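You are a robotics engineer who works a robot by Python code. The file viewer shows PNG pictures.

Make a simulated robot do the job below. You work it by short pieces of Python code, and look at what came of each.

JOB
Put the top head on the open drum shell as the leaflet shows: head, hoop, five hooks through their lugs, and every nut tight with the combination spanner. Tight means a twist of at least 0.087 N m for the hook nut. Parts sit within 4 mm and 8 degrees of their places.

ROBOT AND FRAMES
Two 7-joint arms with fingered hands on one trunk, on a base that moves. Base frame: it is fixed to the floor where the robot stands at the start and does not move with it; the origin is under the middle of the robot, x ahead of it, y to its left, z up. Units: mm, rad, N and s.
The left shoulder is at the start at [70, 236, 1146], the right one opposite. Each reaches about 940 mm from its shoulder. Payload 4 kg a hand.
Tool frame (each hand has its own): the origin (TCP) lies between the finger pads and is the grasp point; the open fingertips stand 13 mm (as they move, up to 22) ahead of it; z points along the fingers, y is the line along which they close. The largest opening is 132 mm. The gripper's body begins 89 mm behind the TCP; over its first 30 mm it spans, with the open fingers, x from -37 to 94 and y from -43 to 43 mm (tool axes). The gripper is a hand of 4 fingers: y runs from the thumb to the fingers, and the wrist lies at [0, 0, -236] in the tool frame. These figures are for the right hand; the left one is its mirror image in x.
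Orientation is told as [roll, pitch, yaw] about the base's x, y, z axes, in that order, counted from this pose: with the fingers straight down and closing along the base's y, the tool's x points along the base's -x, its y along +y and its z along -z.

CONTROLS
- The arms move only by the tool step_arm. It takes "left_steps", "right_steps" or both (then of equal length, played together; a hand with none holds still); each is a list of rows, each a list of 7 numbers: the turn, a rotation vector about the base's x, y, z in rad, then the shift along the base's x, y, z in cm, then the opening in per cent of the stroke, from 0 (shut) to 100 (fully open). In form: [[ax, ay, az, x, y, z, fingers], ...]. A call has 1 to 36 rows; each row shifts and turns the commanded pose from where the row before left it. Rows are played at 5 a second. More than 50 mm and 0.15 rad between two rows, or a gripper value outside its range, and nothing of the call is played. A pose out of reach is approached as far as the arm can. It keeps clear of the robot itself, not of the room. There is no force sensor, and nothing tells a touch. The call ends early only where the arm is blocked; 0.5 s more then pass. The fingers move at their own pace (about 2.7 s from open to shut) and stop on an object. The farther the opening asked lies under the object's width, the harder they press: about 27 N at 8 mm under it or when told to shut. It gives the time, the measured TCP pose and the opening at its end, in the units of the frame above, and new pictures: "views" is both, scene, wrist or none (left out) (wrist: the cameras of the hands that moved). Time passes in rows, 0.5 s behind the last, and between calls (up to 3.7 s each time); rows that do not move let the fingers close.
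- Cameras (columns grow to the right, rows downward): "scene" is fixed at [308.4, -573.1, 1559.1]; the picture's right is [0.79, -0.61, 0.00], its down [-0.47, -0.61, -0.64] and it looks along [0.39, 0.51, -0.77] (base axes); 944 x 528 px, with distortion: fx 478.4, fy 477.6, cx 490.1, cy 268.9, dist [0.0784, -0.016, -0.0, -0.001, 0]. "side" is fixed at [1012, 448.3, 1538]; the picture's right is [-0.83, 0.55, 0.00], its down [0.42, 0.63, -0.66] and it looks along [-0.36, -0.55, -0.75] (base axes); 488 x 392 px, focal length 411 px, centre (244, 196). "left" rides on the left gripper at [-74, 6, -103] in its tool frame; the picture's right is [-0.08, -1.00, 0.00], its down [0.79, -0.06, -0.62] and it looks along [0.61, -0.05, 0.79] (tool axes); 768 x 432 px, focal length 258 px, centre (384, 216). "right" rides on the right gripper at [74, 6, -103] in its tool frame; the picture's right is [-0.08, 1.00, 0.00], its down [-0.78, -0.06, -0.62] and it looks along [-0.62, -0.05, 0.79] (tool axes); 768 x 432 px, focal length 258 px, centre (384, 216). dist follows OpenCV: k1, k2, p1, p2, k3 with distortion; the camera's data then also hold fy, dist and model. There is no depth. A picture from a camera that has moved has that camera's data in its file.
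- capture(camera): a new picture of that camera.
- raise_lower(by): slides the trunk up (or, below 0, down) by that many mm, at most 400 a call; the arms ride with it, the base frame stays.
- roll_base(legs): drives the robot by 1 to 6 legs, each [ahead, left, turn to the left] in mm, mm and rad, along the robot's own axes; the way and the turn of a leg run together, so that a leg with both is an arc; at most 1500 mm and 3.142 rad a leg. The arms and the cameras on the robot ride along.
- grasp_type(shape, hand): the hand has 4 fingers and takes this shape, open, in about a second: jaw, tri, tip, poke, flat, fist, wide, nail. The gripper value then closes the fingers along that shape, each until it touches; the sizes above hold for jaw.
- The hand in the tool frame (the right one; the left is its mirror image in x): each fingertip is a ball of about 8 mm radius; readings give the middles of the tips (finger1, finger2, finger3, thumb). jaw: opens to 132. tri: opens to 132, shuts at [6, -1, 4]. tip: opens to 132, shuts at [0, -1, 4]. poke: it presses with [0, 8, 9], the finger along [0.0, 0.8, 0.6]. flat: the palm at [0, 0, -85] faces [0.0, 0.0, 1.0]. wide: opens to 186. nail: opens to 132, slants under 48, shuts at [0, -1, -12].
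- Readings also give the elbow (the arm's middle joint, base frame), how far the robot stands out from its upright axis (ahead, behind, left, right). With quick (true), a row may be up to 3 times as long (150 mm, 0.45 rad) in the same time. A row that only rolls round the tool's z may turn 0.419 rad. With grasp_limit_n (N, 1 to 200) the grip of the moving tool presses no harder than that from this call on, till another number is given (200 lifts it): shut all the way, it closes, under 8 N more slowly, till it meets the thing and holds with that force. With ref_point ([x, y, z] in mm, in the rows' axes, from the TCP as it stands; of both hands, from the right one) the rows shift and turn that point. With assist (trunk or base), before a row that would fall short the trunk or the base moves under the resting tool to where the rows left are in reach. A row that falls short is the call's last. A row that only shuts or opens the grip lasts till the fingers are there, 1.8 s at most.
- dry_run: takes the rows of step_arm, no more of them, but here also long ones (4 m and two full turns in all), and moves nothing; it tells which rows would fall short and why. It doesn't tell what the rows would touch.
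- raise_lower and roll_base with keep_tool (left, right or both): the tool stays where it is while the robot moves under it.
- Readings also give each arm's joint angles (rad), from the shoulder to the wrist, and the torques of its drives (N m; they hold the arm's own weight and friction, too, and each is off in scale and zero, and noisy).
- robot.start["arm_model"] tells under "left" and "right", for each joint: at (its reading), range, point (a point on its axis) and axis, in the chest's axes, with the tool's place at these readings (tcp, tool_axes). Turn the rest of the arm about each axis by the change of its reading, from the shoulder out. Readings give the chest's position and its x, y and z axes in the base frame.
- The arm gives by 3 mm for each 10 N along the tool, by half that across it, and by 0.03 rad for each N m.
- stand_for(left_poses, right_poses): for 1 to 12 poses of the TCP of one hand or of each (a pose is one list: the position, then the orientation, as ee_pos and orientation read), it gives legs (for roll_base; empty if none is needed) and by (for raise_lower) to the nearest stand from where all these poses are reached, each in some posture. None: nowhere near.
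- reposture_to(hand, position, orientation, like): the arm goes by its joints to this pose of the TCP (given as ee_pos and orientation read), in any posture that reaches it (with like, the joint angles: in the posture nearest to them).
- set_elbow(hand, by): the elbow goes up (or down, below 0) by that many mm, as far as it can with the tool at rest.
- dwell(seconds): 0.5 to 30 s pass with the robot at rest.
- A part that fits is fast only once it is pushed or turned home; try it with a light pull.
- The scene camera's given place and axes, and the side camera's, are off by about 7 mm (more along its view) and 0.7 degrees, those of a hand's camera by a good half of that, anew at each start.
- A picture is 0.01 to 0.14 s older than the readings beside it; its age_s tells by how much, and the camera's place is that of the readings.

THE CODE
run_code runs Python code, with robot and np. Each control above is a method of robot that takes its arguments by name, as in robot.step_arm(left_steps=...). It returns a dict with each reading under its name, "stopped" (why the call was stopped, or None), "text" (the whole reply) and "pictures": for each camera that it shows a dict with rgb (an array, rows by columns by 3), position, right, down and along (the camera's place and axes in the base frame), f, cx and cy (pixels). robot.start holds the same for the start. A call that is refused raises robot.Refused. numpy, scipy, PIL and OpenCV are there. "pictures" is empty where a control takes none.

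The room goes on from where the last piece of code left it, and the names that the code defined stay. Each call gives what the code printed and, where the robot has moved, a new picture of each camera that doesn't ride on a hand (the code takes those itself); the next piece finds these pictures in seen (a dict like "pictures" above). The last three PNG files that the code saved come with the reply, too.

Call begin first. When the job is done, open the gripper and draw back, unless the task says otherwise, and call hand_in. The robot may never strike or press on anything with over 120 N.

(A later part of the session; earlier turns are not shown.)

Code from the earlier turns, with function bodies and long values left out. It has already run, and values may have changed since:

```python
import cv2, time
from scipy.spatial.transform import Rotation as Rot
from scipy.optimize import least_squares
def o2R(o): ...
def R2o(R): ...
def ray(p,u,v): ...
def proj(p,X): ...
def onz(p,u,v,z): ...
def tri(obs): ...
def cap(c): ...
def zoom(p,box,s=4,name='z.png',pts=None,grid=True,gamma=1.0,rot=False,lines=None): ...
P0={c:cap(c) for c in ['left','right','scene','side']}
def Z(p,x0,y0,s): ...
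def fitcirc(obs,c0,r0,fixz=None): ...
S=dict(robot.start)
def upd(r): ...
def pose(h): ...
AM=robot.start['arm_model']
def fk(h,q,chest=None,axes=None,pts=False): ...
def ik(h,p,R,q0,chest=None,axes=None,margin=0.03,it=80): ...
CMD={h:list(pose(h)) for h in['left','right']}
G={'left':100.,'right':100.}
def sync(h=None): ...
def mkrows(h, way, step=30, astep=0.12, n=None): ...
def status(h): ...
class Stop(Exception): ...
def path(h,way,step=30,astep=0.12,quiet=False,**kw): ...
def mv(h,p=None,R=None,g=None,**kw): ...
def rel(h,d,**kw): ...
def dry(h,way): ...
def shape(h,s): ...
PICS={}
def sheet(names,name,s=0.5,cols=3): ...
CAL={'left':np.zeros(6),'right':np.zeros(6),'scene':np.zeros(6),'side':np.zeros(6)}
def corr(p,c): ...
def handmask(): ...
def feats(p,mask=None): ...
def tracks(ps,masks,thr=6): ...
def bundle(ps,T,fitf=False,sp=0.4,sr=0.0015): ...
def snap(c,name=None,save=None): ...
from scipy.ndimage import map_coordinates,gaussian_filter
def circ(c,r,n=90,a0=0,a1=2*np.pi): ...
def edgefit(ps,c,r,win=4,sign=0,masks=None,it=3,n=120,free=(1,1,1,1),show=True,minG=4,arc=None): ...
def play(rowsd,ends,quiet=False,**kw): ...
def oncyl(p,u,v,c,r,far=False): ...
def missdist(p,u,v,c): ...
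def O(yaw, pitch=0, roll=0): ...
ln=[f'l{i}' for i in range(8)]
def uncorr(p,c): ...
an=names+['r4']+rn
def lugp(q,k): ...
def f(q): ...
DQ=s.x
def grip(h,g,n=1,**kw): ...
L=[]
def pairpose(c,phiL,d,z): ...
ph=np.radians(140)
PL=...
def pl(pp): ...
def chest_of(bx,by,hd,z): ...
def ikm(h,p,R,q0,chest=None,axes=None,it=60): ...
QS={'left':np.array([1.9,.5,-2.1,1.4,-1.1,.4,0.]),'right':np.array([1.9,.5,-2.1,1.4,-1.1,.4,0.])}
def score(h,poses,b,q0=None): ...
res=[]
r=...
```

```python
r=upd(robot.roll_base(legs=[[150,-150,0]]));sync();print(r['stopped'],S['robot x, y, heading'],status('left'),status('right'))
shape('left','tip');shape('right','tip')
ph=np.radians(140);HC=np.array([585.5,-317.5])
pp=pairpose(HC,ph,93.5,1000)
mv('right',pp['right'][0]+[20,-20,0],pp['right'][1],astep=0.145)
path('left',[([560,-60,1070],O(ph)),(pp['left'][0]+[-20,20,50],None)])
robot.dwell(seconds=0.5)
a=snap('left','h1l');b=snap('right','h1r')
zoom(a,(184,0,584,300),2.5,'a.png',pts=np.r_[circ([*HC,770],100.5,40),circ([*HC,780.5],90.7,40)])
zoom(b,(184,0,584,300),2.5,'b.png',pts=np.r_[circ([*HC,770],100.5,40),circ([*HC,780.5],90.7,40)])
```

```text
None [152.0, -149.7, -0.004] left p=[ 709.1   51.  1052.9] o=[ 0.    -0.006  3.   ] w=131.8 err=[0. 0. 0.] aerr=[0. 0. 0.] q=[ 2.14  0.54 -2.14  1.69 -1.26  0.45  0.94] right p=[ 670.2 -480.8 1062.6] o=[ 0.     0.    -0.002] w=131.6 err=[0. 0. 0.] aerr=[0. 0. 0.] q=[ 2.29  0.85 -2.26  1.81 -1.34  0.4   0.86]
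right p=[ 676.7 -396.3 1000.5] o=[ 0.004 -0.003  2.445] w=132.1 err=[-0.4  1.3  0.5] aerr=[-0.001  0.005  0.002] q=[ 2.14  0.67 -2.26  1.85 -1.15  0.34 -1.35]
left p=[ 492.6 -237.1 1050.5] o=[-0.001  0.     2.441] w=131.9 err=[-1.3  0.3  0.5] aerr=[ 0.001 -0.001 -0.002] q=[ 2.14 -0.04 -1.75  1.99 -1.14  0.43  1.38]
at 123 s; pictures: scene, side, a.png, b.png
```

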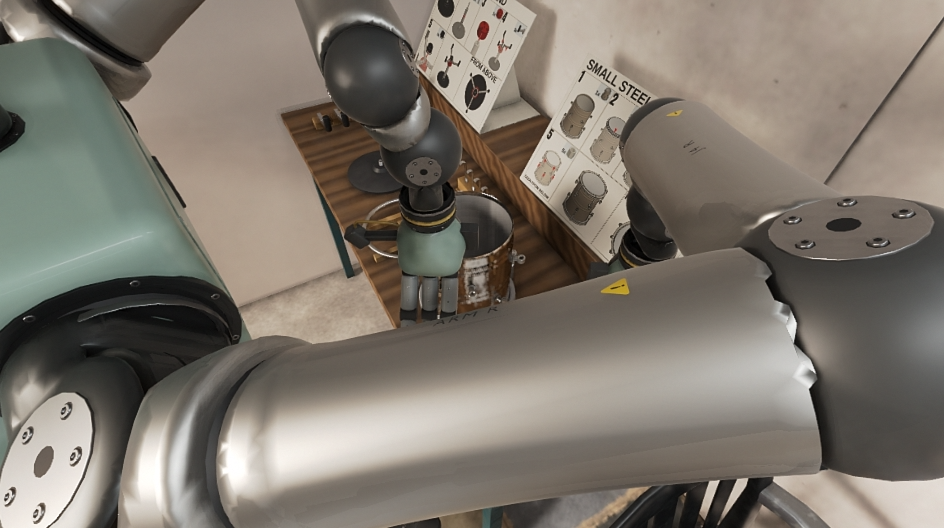

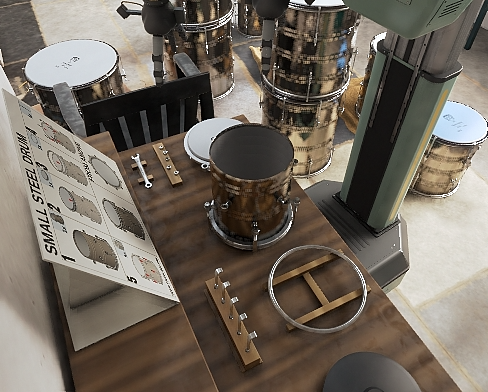

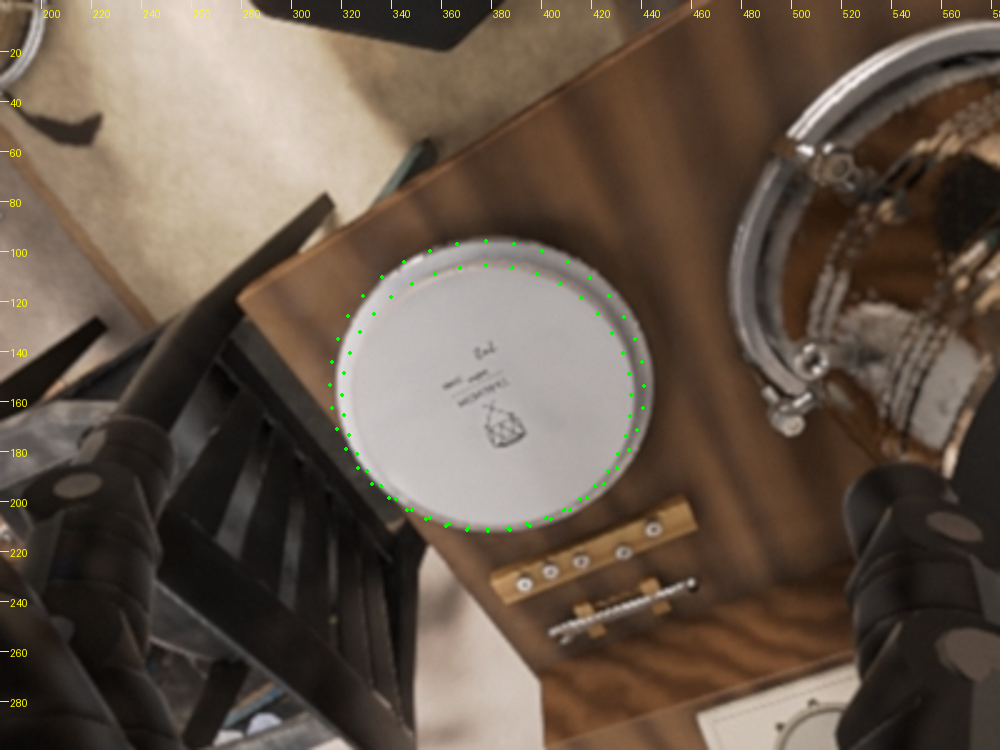

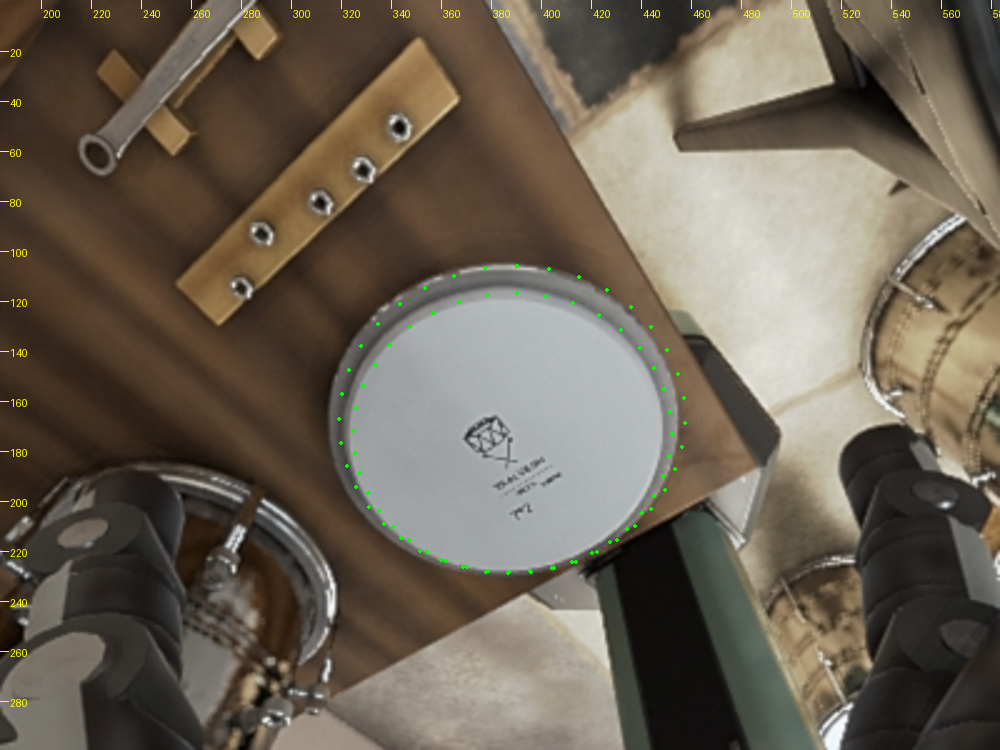

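```python
def tracks2(ps,masks,thr=6):
    F=[feats(p,m) for p,m in zip(ps,masks)];par={}
    def find(a):
        while par.setdefault(a,a)!=a:a=par[a]
        return a
    bf=cv2.BFMatcher()
    for i in range(len(ps)):
        for j in range(i):
            if np.linalg.norm(ps[i]['position']-ps[j]['position'])<15: continue
            for a,b in bf.knnMatch(F[i][1],F[j][1],k=2):
                if a.distance<0.75*b.distance:
                    X,e=tri([(ps[i],*F[i][0][a.queryIdx]),(ps[j],*F[j][0][a.trainIdx])])
                    if np.abs(e).max()<thr and (X-ps[i]['position'])@ps[i]['along']>60:
                        par[find((i,a.queryIdx))]=find((j,a.trainIdx))
    T={}
    for a in list(par):T.setdefault(find(a),[]).append(a)
    out=[];D=[]
    for t in T.values():
        if len(set(i for i,_ in t))==len(t): out.append([(i,*F[i][0][k]) for i,k in t]);D.append([F[i][1][k] for i,k in t])
    return out,D
def bundle2(ps,T,hand,grp,sp=0.6,sr=0.0018,x0=None):
    I=np.array([o[0] for t in T for o in t]);UV=np.array([o[1:] for t in T for o in t]);K=np.array([k for k,t in enumerate(T) for o in t]);n=len(ps);ng=max(grp)
    B=12+3*ng
    def cams(x):
        cs=[]
        for i,p in enumerate(ps):
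            c=corr(p,x[6*hand[i]:6*hand[i]+6]+x[B+6*i:B+6+6*i])
            if grp[i]>0:c=xform(c,x[12+3*(grp[i]-1):12+3*grp[i]])
            cs.append(c)
        return cs
    def res(x,full=False):
        cs=cams(x)
        O_=np.array([c['position'] for c in cs])[I];M=np.array([[c['right'],c['down'],c['along']] for c in cs])[I]
        f=257.6;cc=np.array([383.5,215.5])
        d=np.einsum('ni,nij->nj',np.c_[(UV-cc)/f,np.ones(len(I))],M);d/=np.linalg.norm(d,axis=1)[:,None]
        Q=np.eye(3)-d[:,:,None]*d[:,None,:];A_=np.zeros((len(T),3,3));b=np.zeros((len(T),3))
        np.add.at(A_,K,Q);np.add.at(b,K,np.einsum('nij,nj->ni',Q,O_));X=np.linalg.solve(A_+1e-9*np.eye(3),b[...,None])[...,0]
        c=np.einsum('nij,nj->ni',M,X[K]-O_);e=c[:,:2]/c[:,2:]*f+cc-UV
        if full:return e,X,cs,K
        e=e/0.4;e=np.sign(e)*np.sqrt(np.log1p(e*e/2)*2)
        return np.r_[e.ravel(),x[:12]/np.tile([5]*3+[.008]*3,2),x[12:B]/np.tile([10,10,.02],ng),(x[B:].reshape(n,6)/np.r_[[sp]*3,[sr]*3]).ravel()]
    x=np.zeros(B+6*n);x[:6]=CAL['right'];x[6:12]=CAL['left']
    s=least_squares(res,x,x_scale=np.r_[np.tile([1]*3+[.003]*3,2),np.tile([1,1,.003],ng),np.tile([1]*3+[.003]*3,n)],max_nfev=25)
    e,X,cs,K=res(s.x,True);cov=np.linalg.inv(s.jac.T@s.jac)
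    print('cal',np.round(s.x[:B],4),'\nsd',np.round(np.sqrt(np.diag(cov))[:B],4),'med err',np.median(np.abs(e)),len(T))
    emax=np.zeros(len(T));np.maximum.at(emax,K,np.abs(e).max(1))
    return s.x,X,cs,emax
PIV=np.array([650.,-60,0])
def wR(w):return Rot.from_euler('z',w[2]).as_matrix()
def wp(w,p):return wR(w)@(np.array(p,float)-PIV)+PIV+[w[0],w[1],0]
def xform(c,w):
    c=dict(c);R=wR(w);c['position']=wp(w,c['position'])
    for k in('right','down','along'):c[k]=R@c[k]
    return c
def tmask(h,sh):
    m=handmask()
    if sh!='jaw':cv2.fillPoly(m,[np.array([(490,432),(505,160),(620,130),(720,200),(720,432)])],0)
    return m if h=='right' else m[:,::-1].copy()
alln=an+ln+['h1l','h1r'];hand=[0]*len(an)+[1]*8+[1,0];grp=[0]*(len(alln)-2)+[1,1]
ps=[PICS[n]['raw'] for n in alln]
t0=time.time()
T,D=tracks2(ps,[tmask(['right','left'][h],'tip' if g else 'jaw') for h,g in zip(hand,grp)],7)
idx=[i for i,t in enumerate(T) if len(t)>=3];T3=[T[i] for i in idx];D3=[D[i] for i in idx]
xa,Xa,csa,em=bundle2(ps,T3,hand,grp);print(time.time()-t0,[sum(o[0]==i for t in T3 for o in t) for i in range(len(ps))])
```

```text
cal [-0.791  1.651  2.837 -0.003  0.001 -0.005 -4.333  3.34   4.204 -0.006 -0.     0.005  0.19  -0.205 -0.002] 
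sd [0.268 0.424 0.529 0.001 0.001 0.001 0.318 0.512 0.583 0.001 0.001 0.001 0.677 0.655 0.001] med err 0.18406300212021165 1022
141.8650097846985 [353, 74, 351, 196, 125, 229, 150, 208, 343, 256, 50, 41, 56, 39, 137, 114, 298, 159, 102, 129, 125, 117, 162, 98, 65, 169, 41]
at 123 s; pictures: none, as the robot has not moved
```

```python
CAL['right']=xa[:6].copy();CAL['left']=xa[6:12].copy()
for n,c in zip(alln,csa):
    PICS[n].update({k:c[k] for k in('position','right','down','along')});PICS[n]['cx'],PICS[n]['cy']=383.5,215.5
ok=em<1.2;MAPX=np.array([X_ for X_,d,o in zip(Xa,D3,ok) if o for _ in d]);MAPD=np.array([e for d,o in zip(D3,ok) if o for e in d])
def satpic(p):
    a=p['rgb'].astype(float);s=(a[...,0]-a[...,2])/(a.sum(2)/3+10)*150
    q=dict(p);q['rgb']=np.repeat(s[...,None],3,2);return q
hp=[satpic(PICS[n]) for n in['c1','c2','c3','c4','c7','r10','h1r','h1l']]
qo=edgefit(hp,[588,-314,768],100.8,4,1,[tmask('right','jaw')]*6+[tmask('right','tip'),tmask('left','tip')],4,minG=8)
for n,h in zip(['c1','c2','c3','c4','c7','r10','h1r','h1l'],hp):
    print(n,edgefit([h],qo[:3],qo[3],3,1,[tmask('left' if n=='h1l' else 'right','tip')],2,free=(1,1,0,1),minG=8,show=False))
r6=Z(PICS['r6'],280,90,4);l4=Z(PICS['l4'],280,220,4);r10=Z(PICS['r10'],380,80,4);r9=Z(PICS['r9'],270,0,3.5);r8=Z(PICS['r8'],270,0,3.5)
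s=least_squares(f,DQ);DQ=s.x;print(DQ,s.fun.round(1))
zoom(PICS['h1r'],(284,80,484,260),4,'b.png',pts=np.r_[circ(qo,qo[3],40),circ([*qo[:2],780.5],88,40)])
```

```text
circle [ 588.978 -314.138  770.511  102.216] n 788 med 0.3211226537532639
c1 [ 589.067 -314.501  770.511  102.002]
c2 [ 588.772 -314.577  770.511  102.044]
c3 [ 589.068 -313.926  770.511  102.069]
c4 [ 588.969 -313.814  770.511  101.986]
c7 [ 589.036 -314.206  770.511  102.16 ]
r10 [ 589.128 -314.091  770.511  102.439]
h1r [ 589.031 -314.233  770.511  102.305]
h1l [ 589.256 -314.128  770.511  103.061]
[655.721 -62.214 889.033 106.764   2.946 960.441  87.77 ] [ 0.3  1.6 -0.1  0.  -0.3  0.9 -0.3 -0.2  0.7 -2.6  0.3 -1.3  0.7  0.5  0.4 -0.1  0.6 -0.1 -0.4  1.3  0.6 -0.6  2.  -0.5 -0.7 -0.4 -2.7  2.1 -0.4 -0.3  0.
 -1.7 -2.3  1.   1.1  0.1  2.   2.3 -3.5  1.9]
at 123 s; pictures: b.png
```

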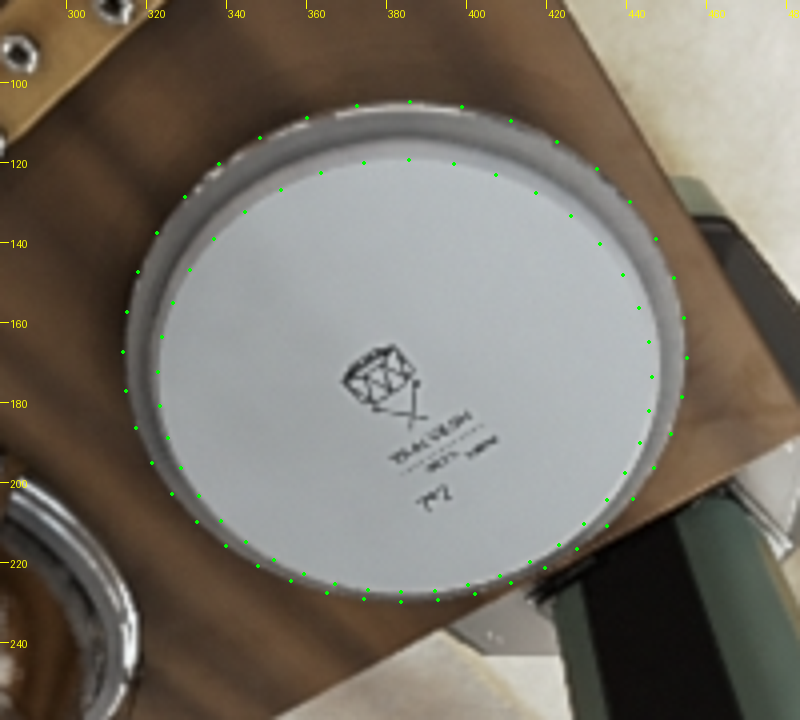

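```python
HC=np.array([589.0,-314.2])
def both(tl,tr,step=25,astep=0.12,quiet=False,**kw):
    n=max(len(mkrows('left',[tl],step,astep)[0]),len(mkrows('right',[tr],step,astep)[0]))
    rl,el=mkrows('left',[tl],n=n);rr,er=mkrows('right',[tr],n=n)
    return play({'left':rl,'right':rr},{'left':el,'right':er},quiet,**kw)
def err(h):
    p,R=pose(h);return p-CMD[h][0],Rot.from_matrix(R@CMD[h][1].T).as_rotvec()
def fine(hs,n=2,gain=0.8,quiet=False,tol=0.8):
    hs=[hs] if isinstance(hs,str) else hs
    for i in range(n):
        E={h:err(h) for h in hs}
        if all(np.abs(e[0]).max()<tol and np.abs(e[1]).max()<0.005 for e in E.values()):break
        play({h:[[*(-gain*E[h][1]),*(-gain*E[h][0]/10),G[h]]] for h in hs},{h:(CMD[h][0],CMD[h][1],G[h]) for h in hs},True);gain=0.6
    if not quiet:
        for h in hs:print(status(h))
LR=['left','right']
def tips(h):
    p,R=pose(h);return p+np.array(S[h+'_fingertips'])@R.T
def pairmv(c,z,d=94.5,g=None,phi=None,**kw):
    pp=pairpose(c,ph if phi is None else phi,d,z);return both((*pp['left'],g),(*pp['right'],g),**kw)
pairmv(HC,900,100,quiet=True);pairmv(HC,810,94.5,g=85,quiet=True);fine(LR)
a=snap('left',save='a.png');b=snap('right',save='b.png')
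for h in LR:print(tips(h),np.hypot(*(tips(h)[:,:2]-HC).T))
```

```text
left p=[ 515.3 -252.1  810.3] o=[0.007 0.01  2.441] w=111.5 err=[-1.3  1.4  0.3] aerr=[-0.012 -0.003 -0.002] q=[ 1.65 -0.22 -2.12  1.7  -0.99  0.    1.19]
right p=[ 662.5 -374.4  810.4] o=[-0.004  0.003  2.441] w=111.5 err=[1.1 0.5 0.4] aerr=[ 0.001 -0.005 -0.002] q=[ 1.68  0.62 -2.21  1.73 -0.98 -0.   -1.36]
[[ 431.944 -315.381  822.886]
 [ 474.658 -300.674  805.745]
 [ 466.449 -345.652  823.852]
 [ 557.183 -202.041  805.64 ]] [157.06  115.139 126.522 116.584]
[[ 614.601 -466.052  821.064]
 [ 621.769 -423.348  804.446]
 [ 580.944 -436.624  821.233]
 [ 705.733 -323.459  807.068]] [153.995 113.961 122.688 117.1  ]
at 128 s; pictures: scene, side, a.png, b.png
```

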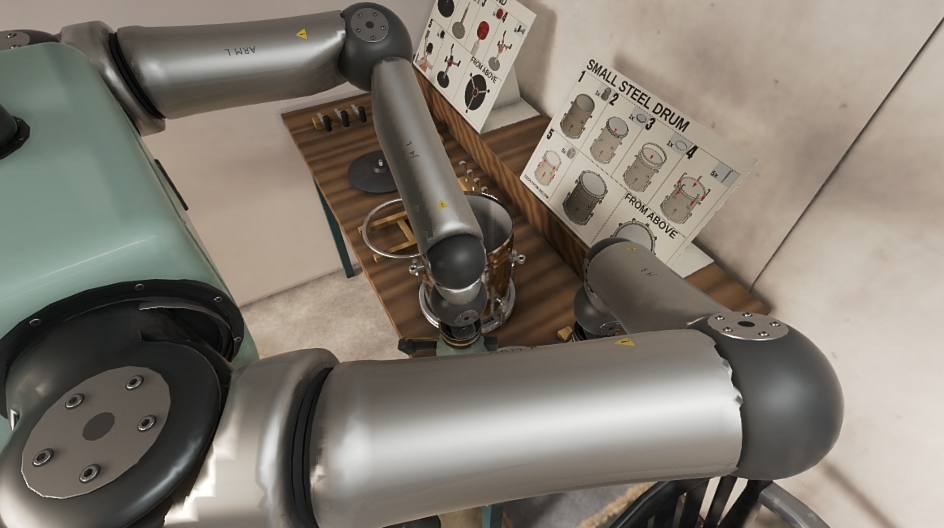

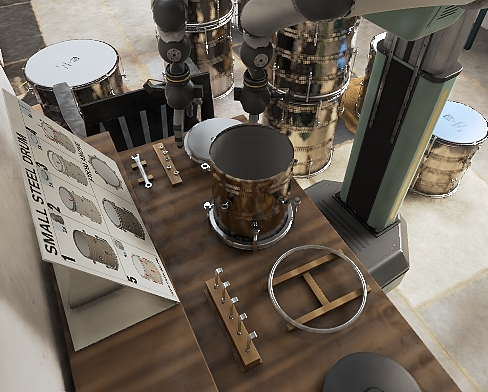

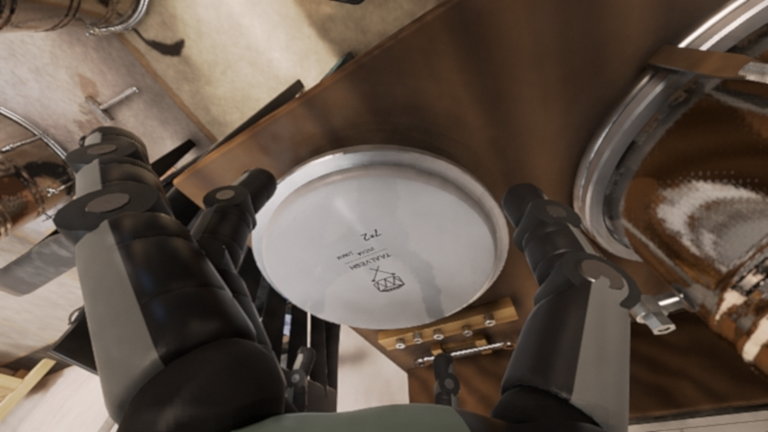

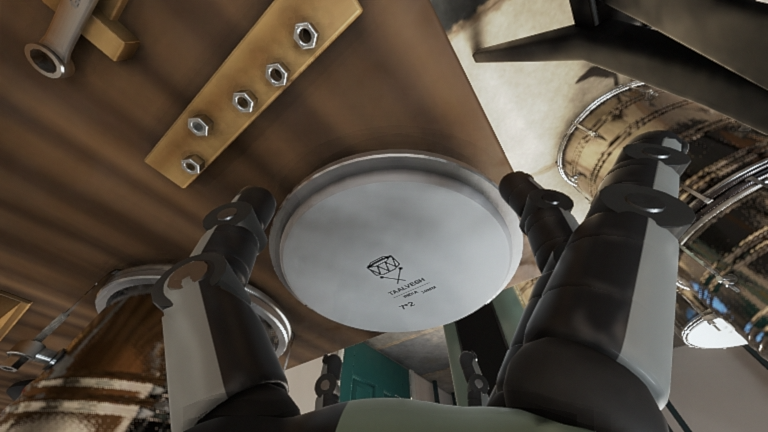

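```python
pairmv(HC,771,94.5,step=15,quiet=True);fine(LR)
def grip2(g,n=1,**kw):
    play({h:[[0,0,0,0,0,0,g]]*n for h in LR},{h:(CMD[h][0],CMD[h][1],g) for h in LR},True,**kw)
for g in[76,72,69,66,63]:
    grip2(g,1,grasp_limit_n=12);print(g,g*1.32,[S[h+'_grip_width'] for h in LR],[err(h)[0].round(1) for h in LR])
for h in LR:print(tips(h)[[1,3]],np.hypot(*(tips(h)[[1,3],:2]-HC).T))
a=snap('left','hg_l',save='a.png');b=snap('right','hg_r',save='b.png')
```

```text
left p=[ 516.  -252.9  770.5] o=[-0.002 -0.004  2.442] w=111.5 err=[-0.6  0.6 -0.5] aerr=[ 0.004  0.002 -0.001] q=[ 1.46 -0.2  -2.08  1.57 -1.09 -0.11  1.07]
right p=[ 661.2 -375.9  770.8] o=[ 0.002 -0.006  2.445] w=111.5 err=[-0.2 -1.  -0.2] aerr=[0.002 0.006 0.002] q=[ 1.54  0.6  -2.15  1.63 -0.98 -0.05 -1.43]
76 100.32000000000001 [98.6, 100.3] [array([-0.6,  0.6, -0.4]), array([ 0. , -1.2, -0.1])]
72 95.04 [95.5, 77.1] [array([0.8, 0.7, 0.1]), array([ 0.3, -1.1, -0.8])]
69 91.08 [81.8, 92.4] [array([-0.7, -1.1,  0.4]), array([0.5, 0. , 1.7])]
66 87.12 [89.2, 70.5] [array([-1.1,  0.8,  0.5]), array([ 0.8, -2.6,  0.6])]
63 83.16000000000001 [70.9, 82.6] [array([-2.6,  0.6, -0.4]), array([ 2.2, -1.5,  0.3])]
[[ 486.629 -284.876  765.874]
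 [ 543.464 -217.297  766.139]] [106.488 107.069]
[[ 631.268 -414.422  766.5  ]
 [ 696.636 -337.685  767.798]] [108.771 110.168]
at 136 s; pictures: scene, side, a.png, b.png
```

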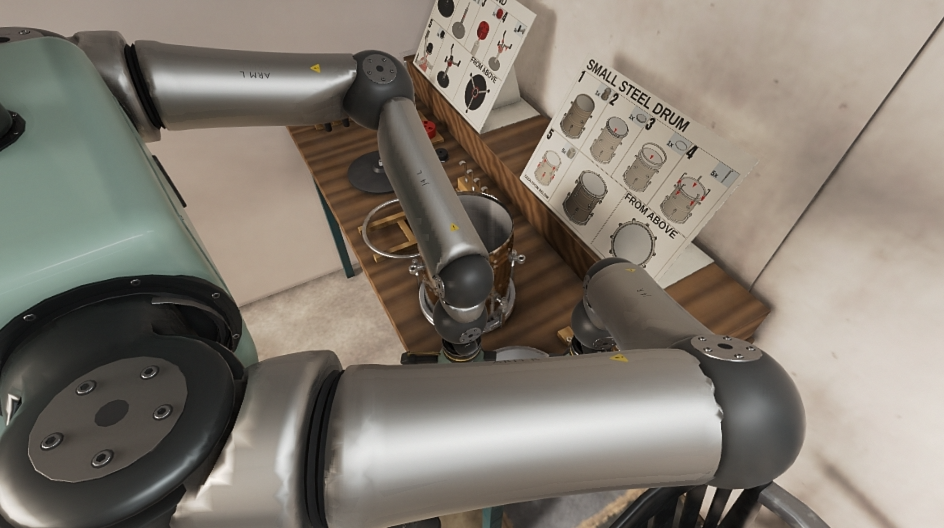

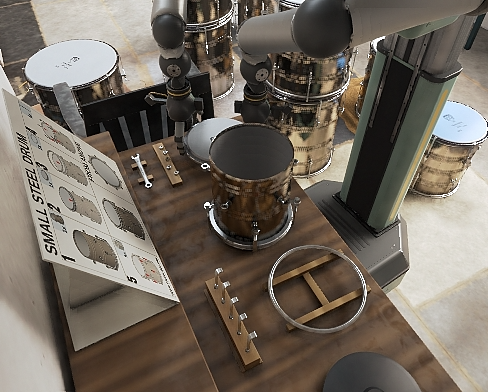

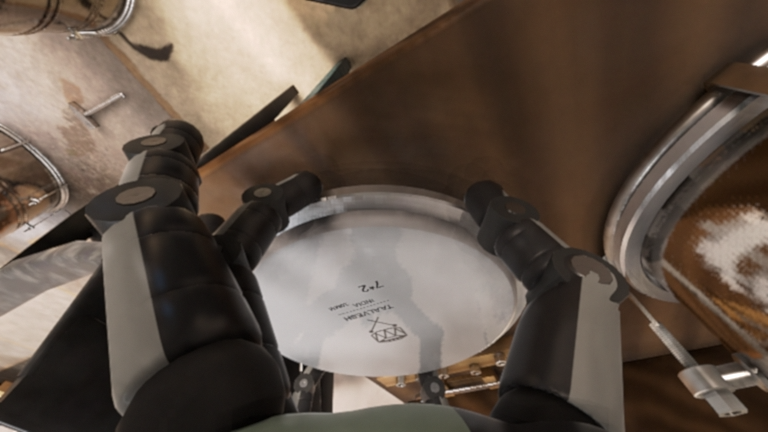

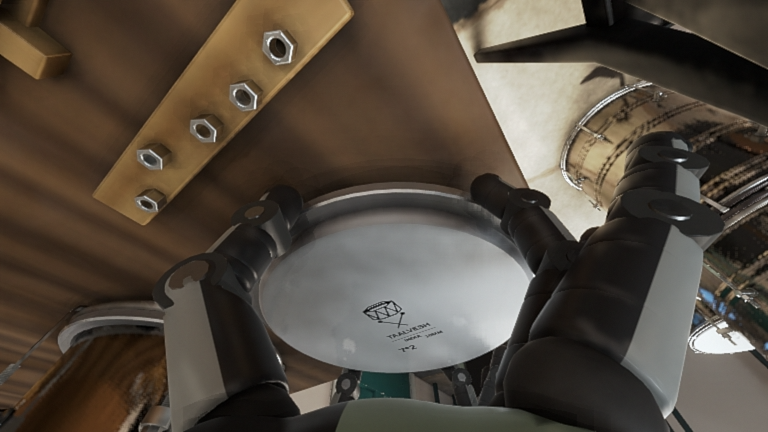

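```python
for i in range(2):
    upd(robot.dwell(seconds=1));print([S[h+'_grip_width'] for h in LR],[err(h)[0].round(1) for h in LR])
def brel(d,**kw):
    d=np.array(d,float);return both((CMD['left'][0]+d,None),(CMD['right'][0]+d,None),**kw)
brel([0,0,15],step=5)
for h in LR:print(tips(h)[[1,3]],np.hypot(*(tips(h)[[1,3],:2]-HC).T))
a=snap('left','hg_l2');b=snap('right','hg_r2')
zoom(a,(184,140,584,420),2.5,'a.png',pts=np.r_[circ([*HC,785],101,60),circ([*HC,795.5],88,60)])
zoom(b,(184,140,584,420),2.5,'b.png',pts=np.r_[circ([*HC,785],101,60),circ([*HC,795.5],88,60)])
```

```text
[79.7, 85.6] [array([-1.6,  0.1, -0.3]), array([ 1.2, -1.2, -0.5])]
[80.6, 77.8] [array([-1.8,  0.5, -0.4]), array([ 1.6, -1.3, -0.5])]
left p=[ 513.9 -252.2  785.4] o=[-0.005 -0.001  2.451] w=80.7 err=[-2.7  1.3 -0.6] aerr=[ 0.004 -0.002  0.008] q=[ 1.49 -0.18 -2.05  1.61 -1.11 -0.1   1.1 ]
right p=[ 663.5 -376.3  785.8] o=[ 0.001 -0.003  2.441] w=81.1 err=[ 2.1 -1.4 -0.2] aerr=[ 0.001  0.003 -0.002] q=[ 1.57  0.62 -2.14  1.65 -1.   -0.04 -1.42]
[[ 483.505 -289.445  779.759]
 [ 544.748 -213.45   781.348]] [108.36 110.04]
[[ 632.345 -413.217  779.948]
 [ 695.082 -338.056  782.052]] [108.088 108.732]
at 139 s; pictures: scene, side, a.png, b.png
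```

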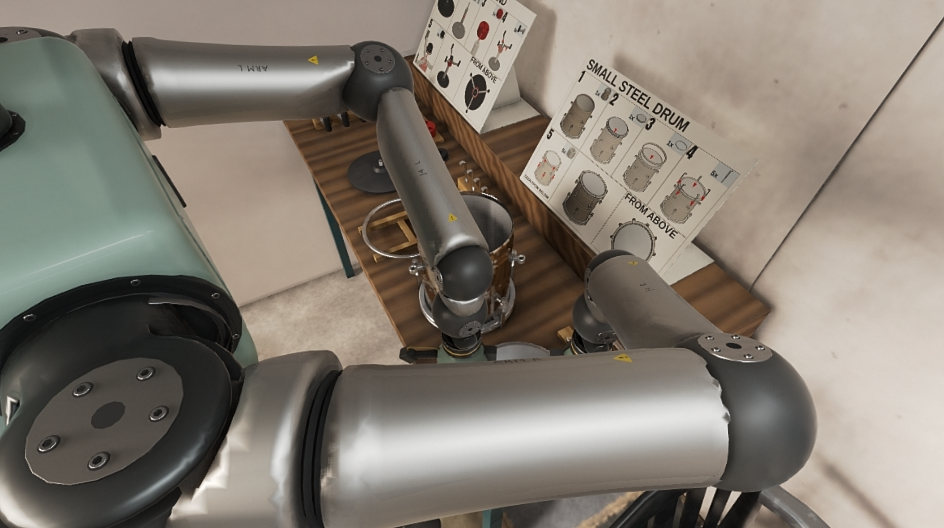

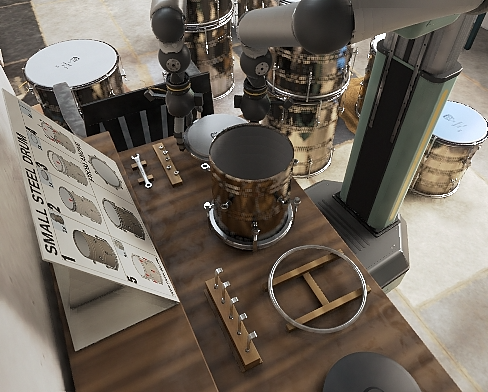

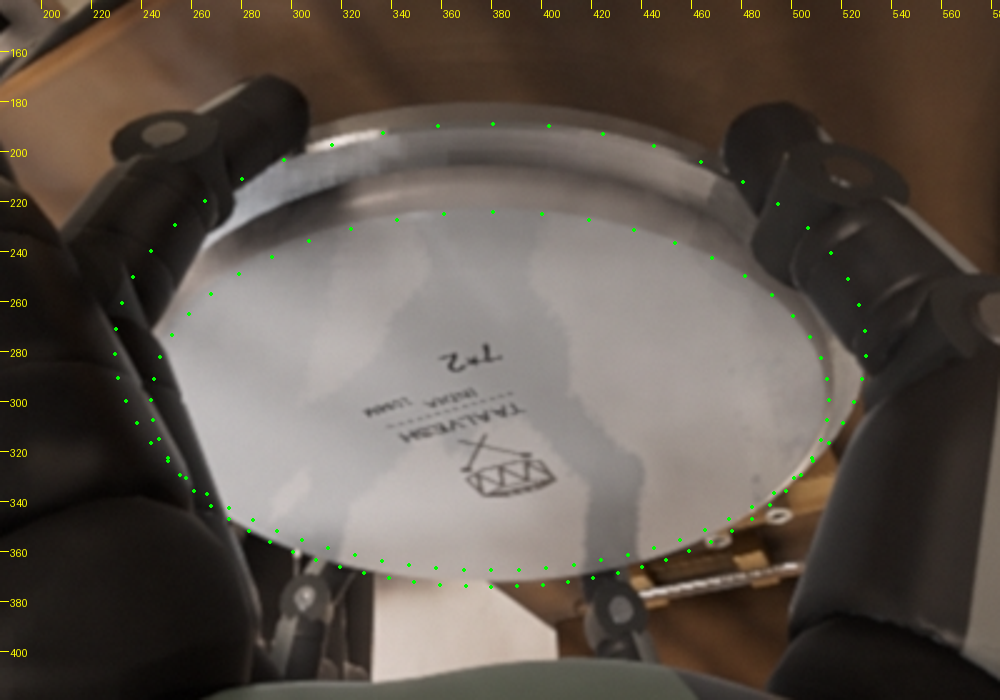

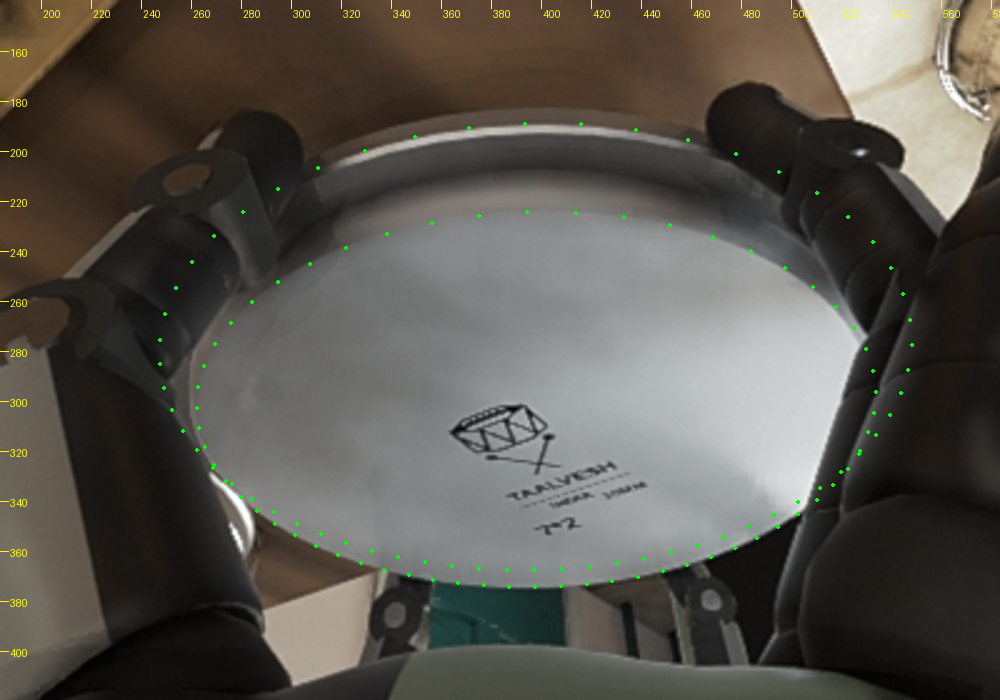

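```python
DC=DQ[:2].copy()
d=np.r_[DC-HC,0]/10
print(robot.dry_run(left_steps=[[0,0,0,0,0,22.5,63],[0,0,0,*d,63],[0,0,0,0,0,-6,63]],right_steps=[[0,0,0,0,0,22.5,63],[0,0,0,*d,63],[0,0,0,0,0,-6,63]])['text'][:300])
brel([0,0,40],step=10)
t=[tips(h)[[1,3],2] for h in LR];print(t)
brel([0,0,185],step=15)
a=snap('left','hg_l3');b=snap('right','hg_r3')
zoom(a,(184,140,584,420),2,'a.png',pts=np.r_[circ([*HC,1010],101,60),circ([*HC,1020.5],88,60)])
zoom(b,(184,140,584,420),2,'b.png',pts=np.r_[circ([*HC,1010],101,60),circ([*HC,1020.5],88,60)])
```

```text
every row is in reach
left fingertips at the last pose, as now bent (base frame): [[500.0, -64.0, 961.0], [551.0, -38.0, 946.0], [535.0, -94.0, 962.0], [614.0, 37.0, 947.0]]
right fingertips at the last pose, as now bent (base frame): [[682.0, -212.0, 959.0], [696.0, -159.0, 945.0], [645.0, -184.0, 
left p=[ 514.2 -252.6  826.1] o=[-0.005  0.001  2.451] w=80.8 err=[-2.4  0.9  0.1] aerr=[ 0.003 -0.004  0.008] q=[ 1.56 -0.16 -1.98  1.69 -1.17 -0.07  1.14]
right p=[ 662.9 -374.5  827.1] o=[ 0.001 -0.005  2.441] w=81.5 err=[1.5 0.4 1.1] aerr=[ 0.002  0.004 -0.002] q=[ 1.65  0.65 -2.11  1.73 -1.08 -0.01 -1.38]
[array([820.46 , 822.047]), array([821.848, 823.353])]
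left p=[ 513.4 -252.9 1012.1] o=[-0.005 -0.001  2.451] w=81.6 err=[-3.2  0.6  1.1] aerr=[ 0.004 -0.002  0.008] q=[ 2.01 -0.1  -1.79  1.88 -1.19  0.33  1.3 ]
right p=[ 661.  -377.4 1011.7] o=[ 0.001 -0.005  2.441] w=81.8 err=[-0.4 -2.5  0.7] aerr=[ 0.002  0.004 -0.002] q=[ 2.06  0.7  -2.08  1.89 -1.28  0.29 -1.3 ]
at 143 s; pictures: scene, side, a.png, b.png
```

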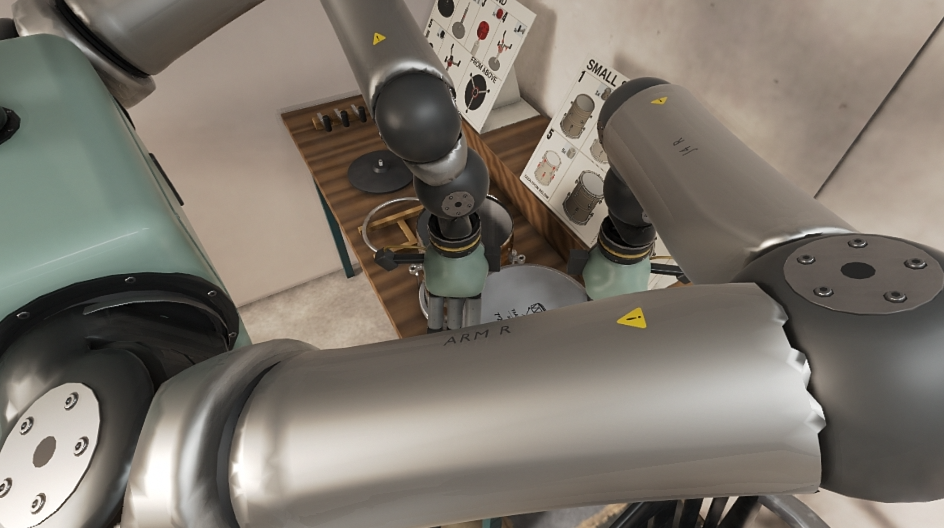

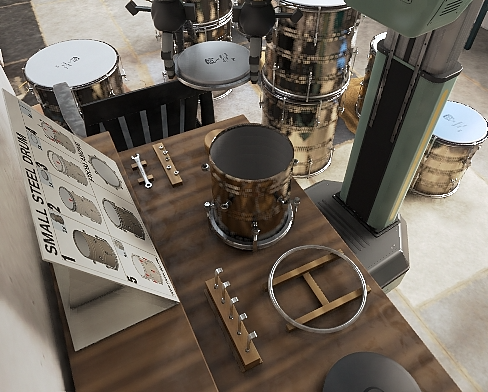

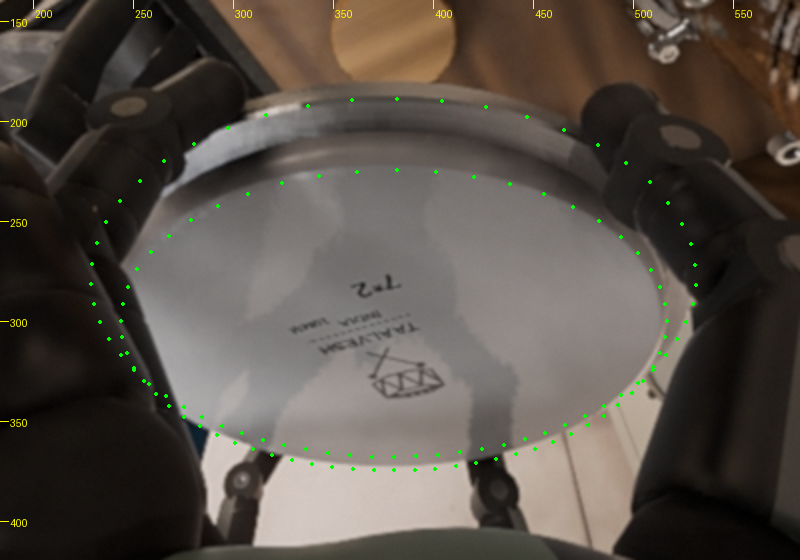

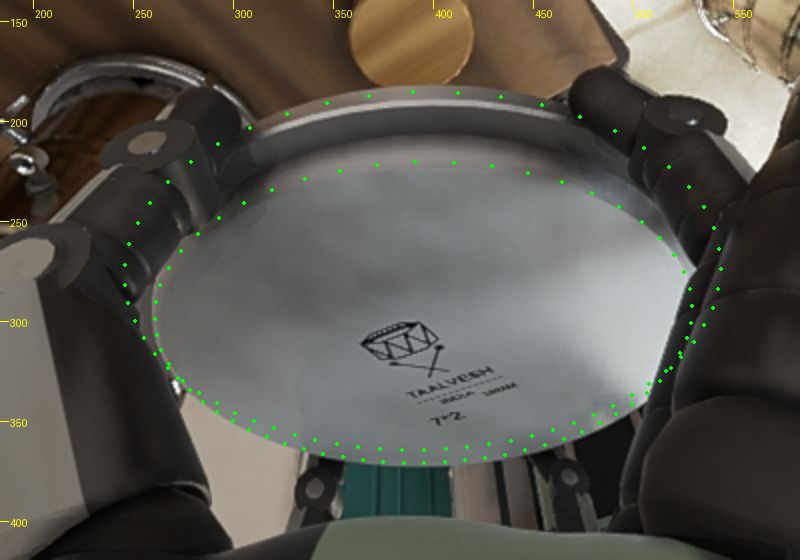

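```python
brel(np.r_[DC-HC,0],step=15,quiet=True)
brel([0,0,-30],step=10)
robot.dwell(seconds=0.5)
a=snap('left','hg_l4');b=snap('right','hg_r4')
LUG=lambda:np.array([lugp(DQ,k) for k in range(5)])
pts=np.r_[circ([*DC,980],101,60),circ([*DC,990.5],88,60),LUG(),circ([*DC,760.5],101,60)]
zoom(a,(184,40,584,400),2.5,'a.png',pts=pts)
zoom(b,(184,40,584,400),2.5,'b.png',pts=pts)
zoom(snap('side'),(180,70,330,260),5,'c.png')
```

```text
left p=[580.9   1.1 979.9] o=[0.001 0.    2.449] w=83.0 err=[-2.4  2.6 -1.1] aerr=[-0.001  0.001  0.006] q=[ 2.04  0.59 -2.07  2.17 -1.17  0.19  0.83]
right p=[ 728.9 -121.9  981.6] o=[ 0.005 -0.004  2.441] w=82.1 err=[0.8 1.1 0.6] aerr=[-0.001  0.006 -0.002] q=[ 1.9  -0.04 -2.07  1.26 -1.18  0.47 -1.13]
at 149 s; pictures: scene, side, a.png, b.png, c.png
```

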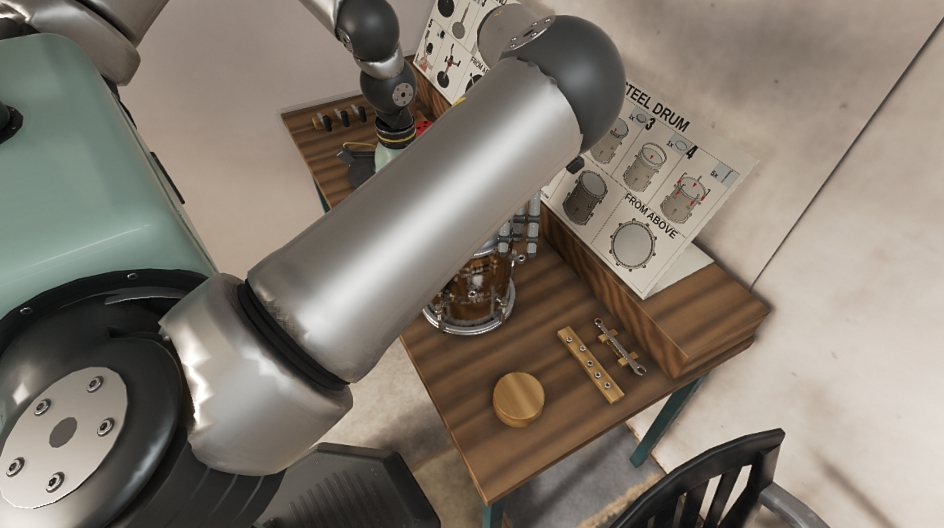

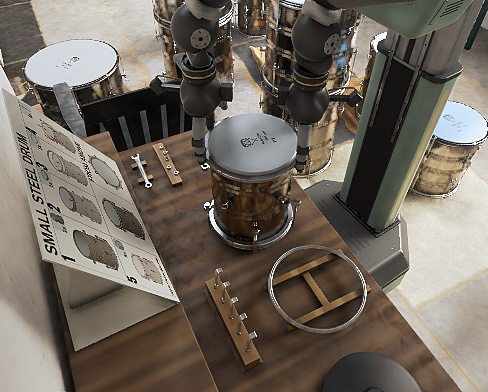

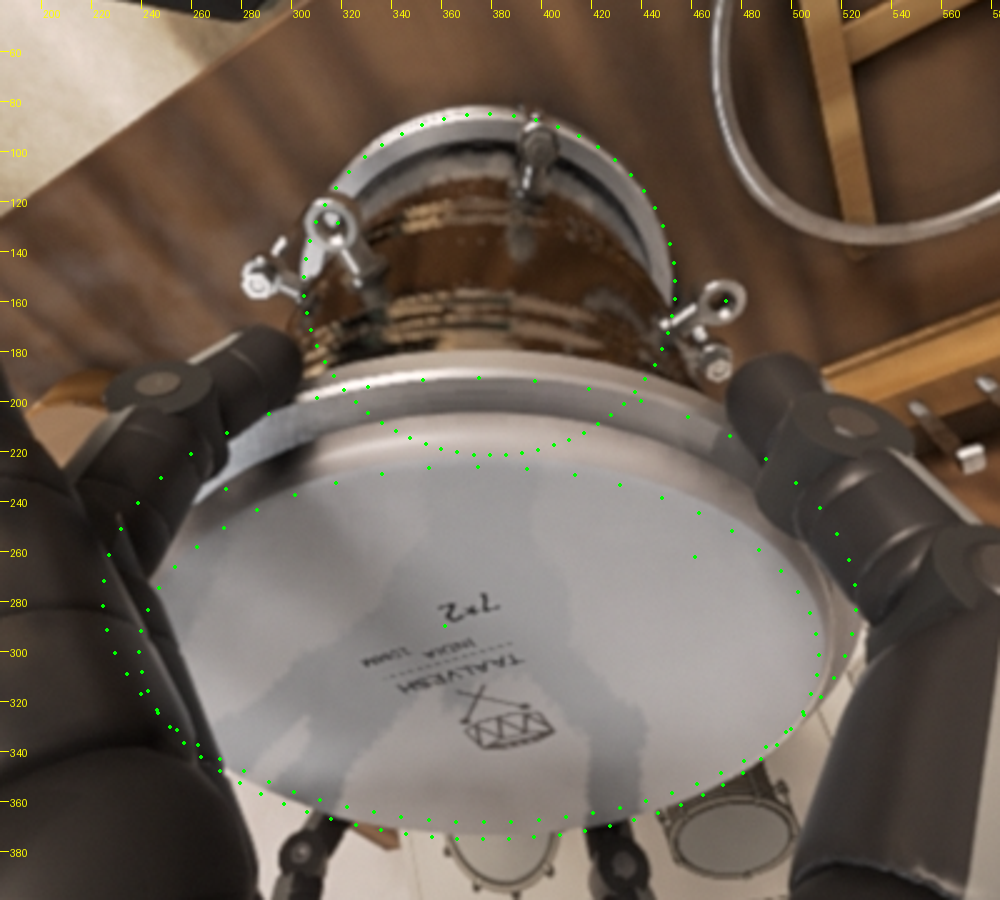

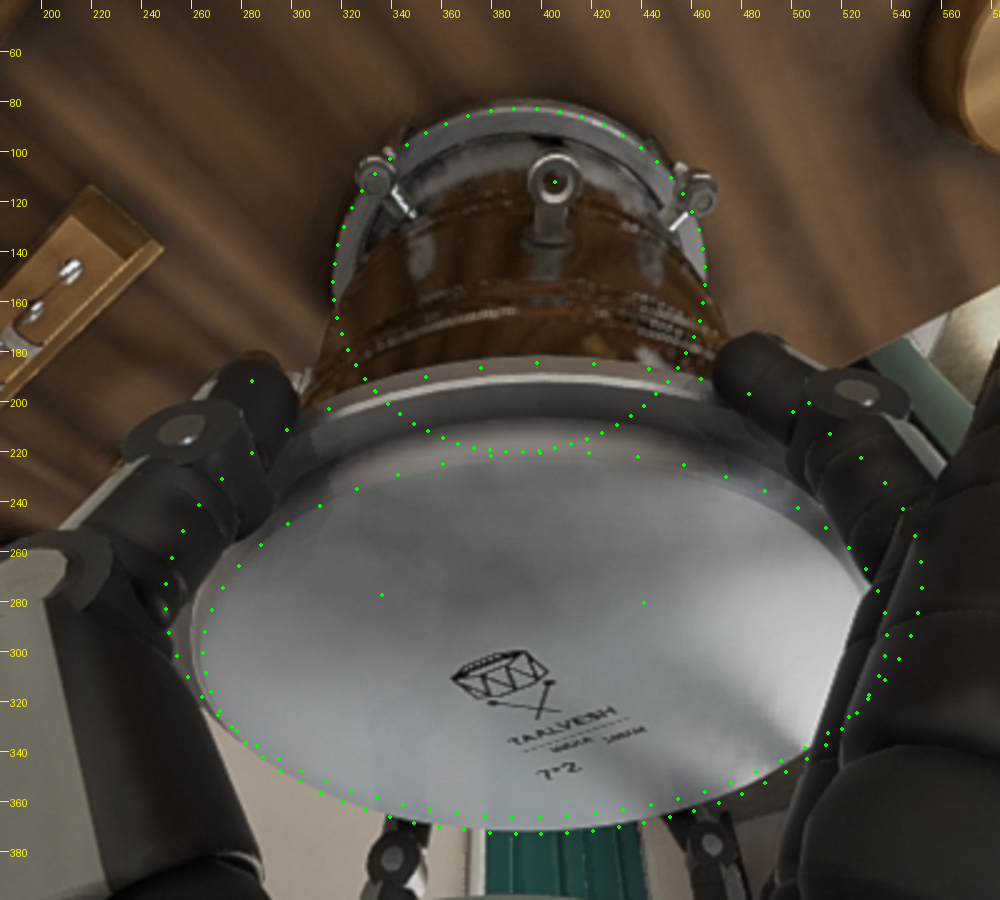

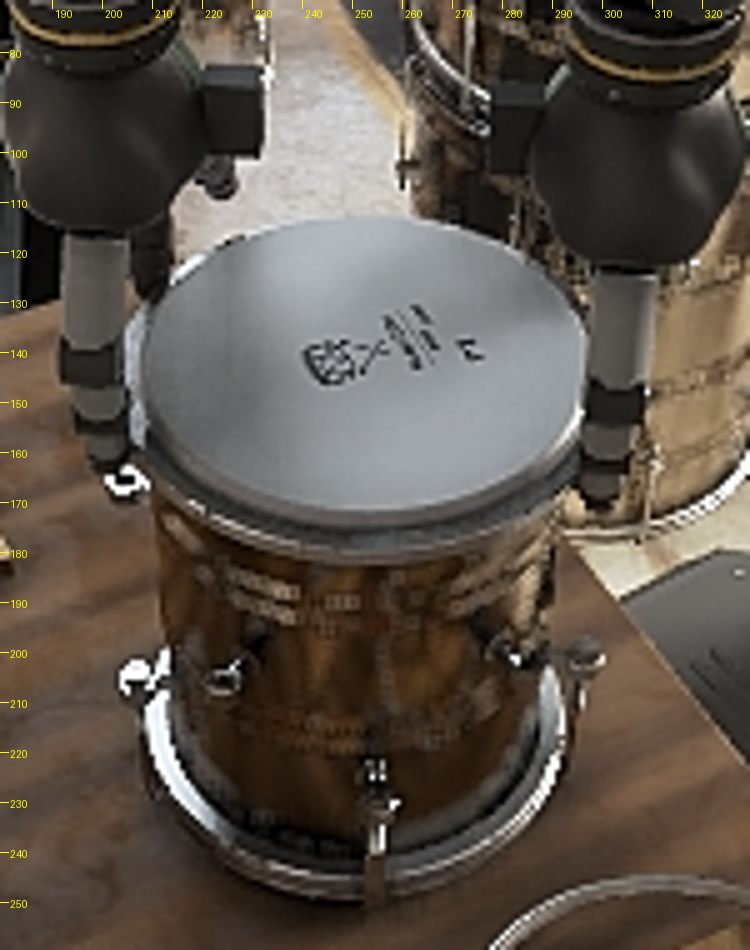

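```python
def hpass(p):
    g=p['rgb'].astype(float).mean(2);return gaussian_filter(g,1.0)/gaussian_filter(g,6)
gx,gy=np.meshgrid(np.arange(-48,40,0.8),np.arange(-32,32,0.8));LG=np.c_[gx.ravel(),gy.ravel(),np.zeros(gx.size)]
def samp(p,g,X):
    uv=proj(p,X);return map_coordinates(g,[uv[:,1],uv[:,0]],order=1)
LREF=np.mean([samp(PICS[n],hpass(PICS[n]),LG+[589.0,-314.2,780.5]) for n in['c1','c3','c5','c6']],0)
def headpose(ps,x0):
    gs=[hpass(p) for p in ps]
    def f(q,s):
        X=LG@Rot.from_euler('z',q[3]).as_matrix().T+q[:3]
        return np.concatenate([gaussian_filter((samp(p,g,X)-LREF).reshape(gx.shape),s).ravel() for p,g in zip(ps,gs)])
    q=np.array(x0,float)
    for s_ in[4,2,1]:
        r=least_squares(f,q,args=(s_,),x_scale=[1,1,1,.02],diff_step=None);q=r.x
    return q,r.cost
print(headpose([a,b],[*DC,990.5,0]),DC)
print(headpose([PICS['hg_l'],PICS['hg_r']],[*HC,780.5,0]))
A=Z(a,184,40,2.5);B=Z(b,184,40,2.5)
print([onz(*A(332,222),889)-LUG()[0],onz(*A(724,300),889)-LUG()[4],onz(*B(555,179),889)-LUG()[2]])
```

```text
(array([656.4  , -59.825, 989.3  ,  -0.045]), np.float64(9.643209803100776)) [655.721 -62.214]
(array([ 591.436, -315.422,  780.006,   -0.026]), np.float64(7.8716072669357775))
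[array([-1.31 , -1.153, -0.033]), array([-0.742, -0.319, -0.033]), array([ 0.762, -0.551, -0.033])]
at 149 s; pictures: none, as the robot has not moved
```

```python
brel([-0.9,-2.8,-5],step=5,quiet=True)
a=snap('left');b=snap('right');print(headpose([a,b],[*DC,984.5,-0.045]))
for dz in[6,6,5]:
    brel([0,0,-dz],step=3,quiet=True);a=snap('left');b=snap('right')
    print(CMD['left'][0][2],[err(h)[0].round(1) for h in LR],[S[h+'_grip_width'] for h in LR],headpose([a,b],[*DC,CMD['left'][0][2]+8.5,-0.045]))
zoom(snap('side'),(180,70,330,260),5,'c.png')
```

```text
(array([655.811, -63.688, 984.447,  -0.052]), np.float64(6.644000185171704))
970.0 [array([-1.8,  2.7,  0. ]), array([1. , 1.3, 0.4])] [83.0, 82.1] (array([655.758, -63.18 , 980.301,  -0.055]), np.float64(6.444886083043435))
964.0 [array([-2.6,  3.9,  2. ]), array([0.7, 0.4, 0.1])] [83.0, 82.1] (array([655.795, -63.765, 972.77 ,  -0.051]), np.float64(9.035958099743478))
959.0 [array([-0.2,  4.1, -0.3]), array([0.8, 1.3, 0.2])] [83.1, 82.1] (array([655.799, -63.145, 968.001,  -0.053]), np.float64(9.719118293715926))
at 152 s; pictures: scene, side, c.png
```

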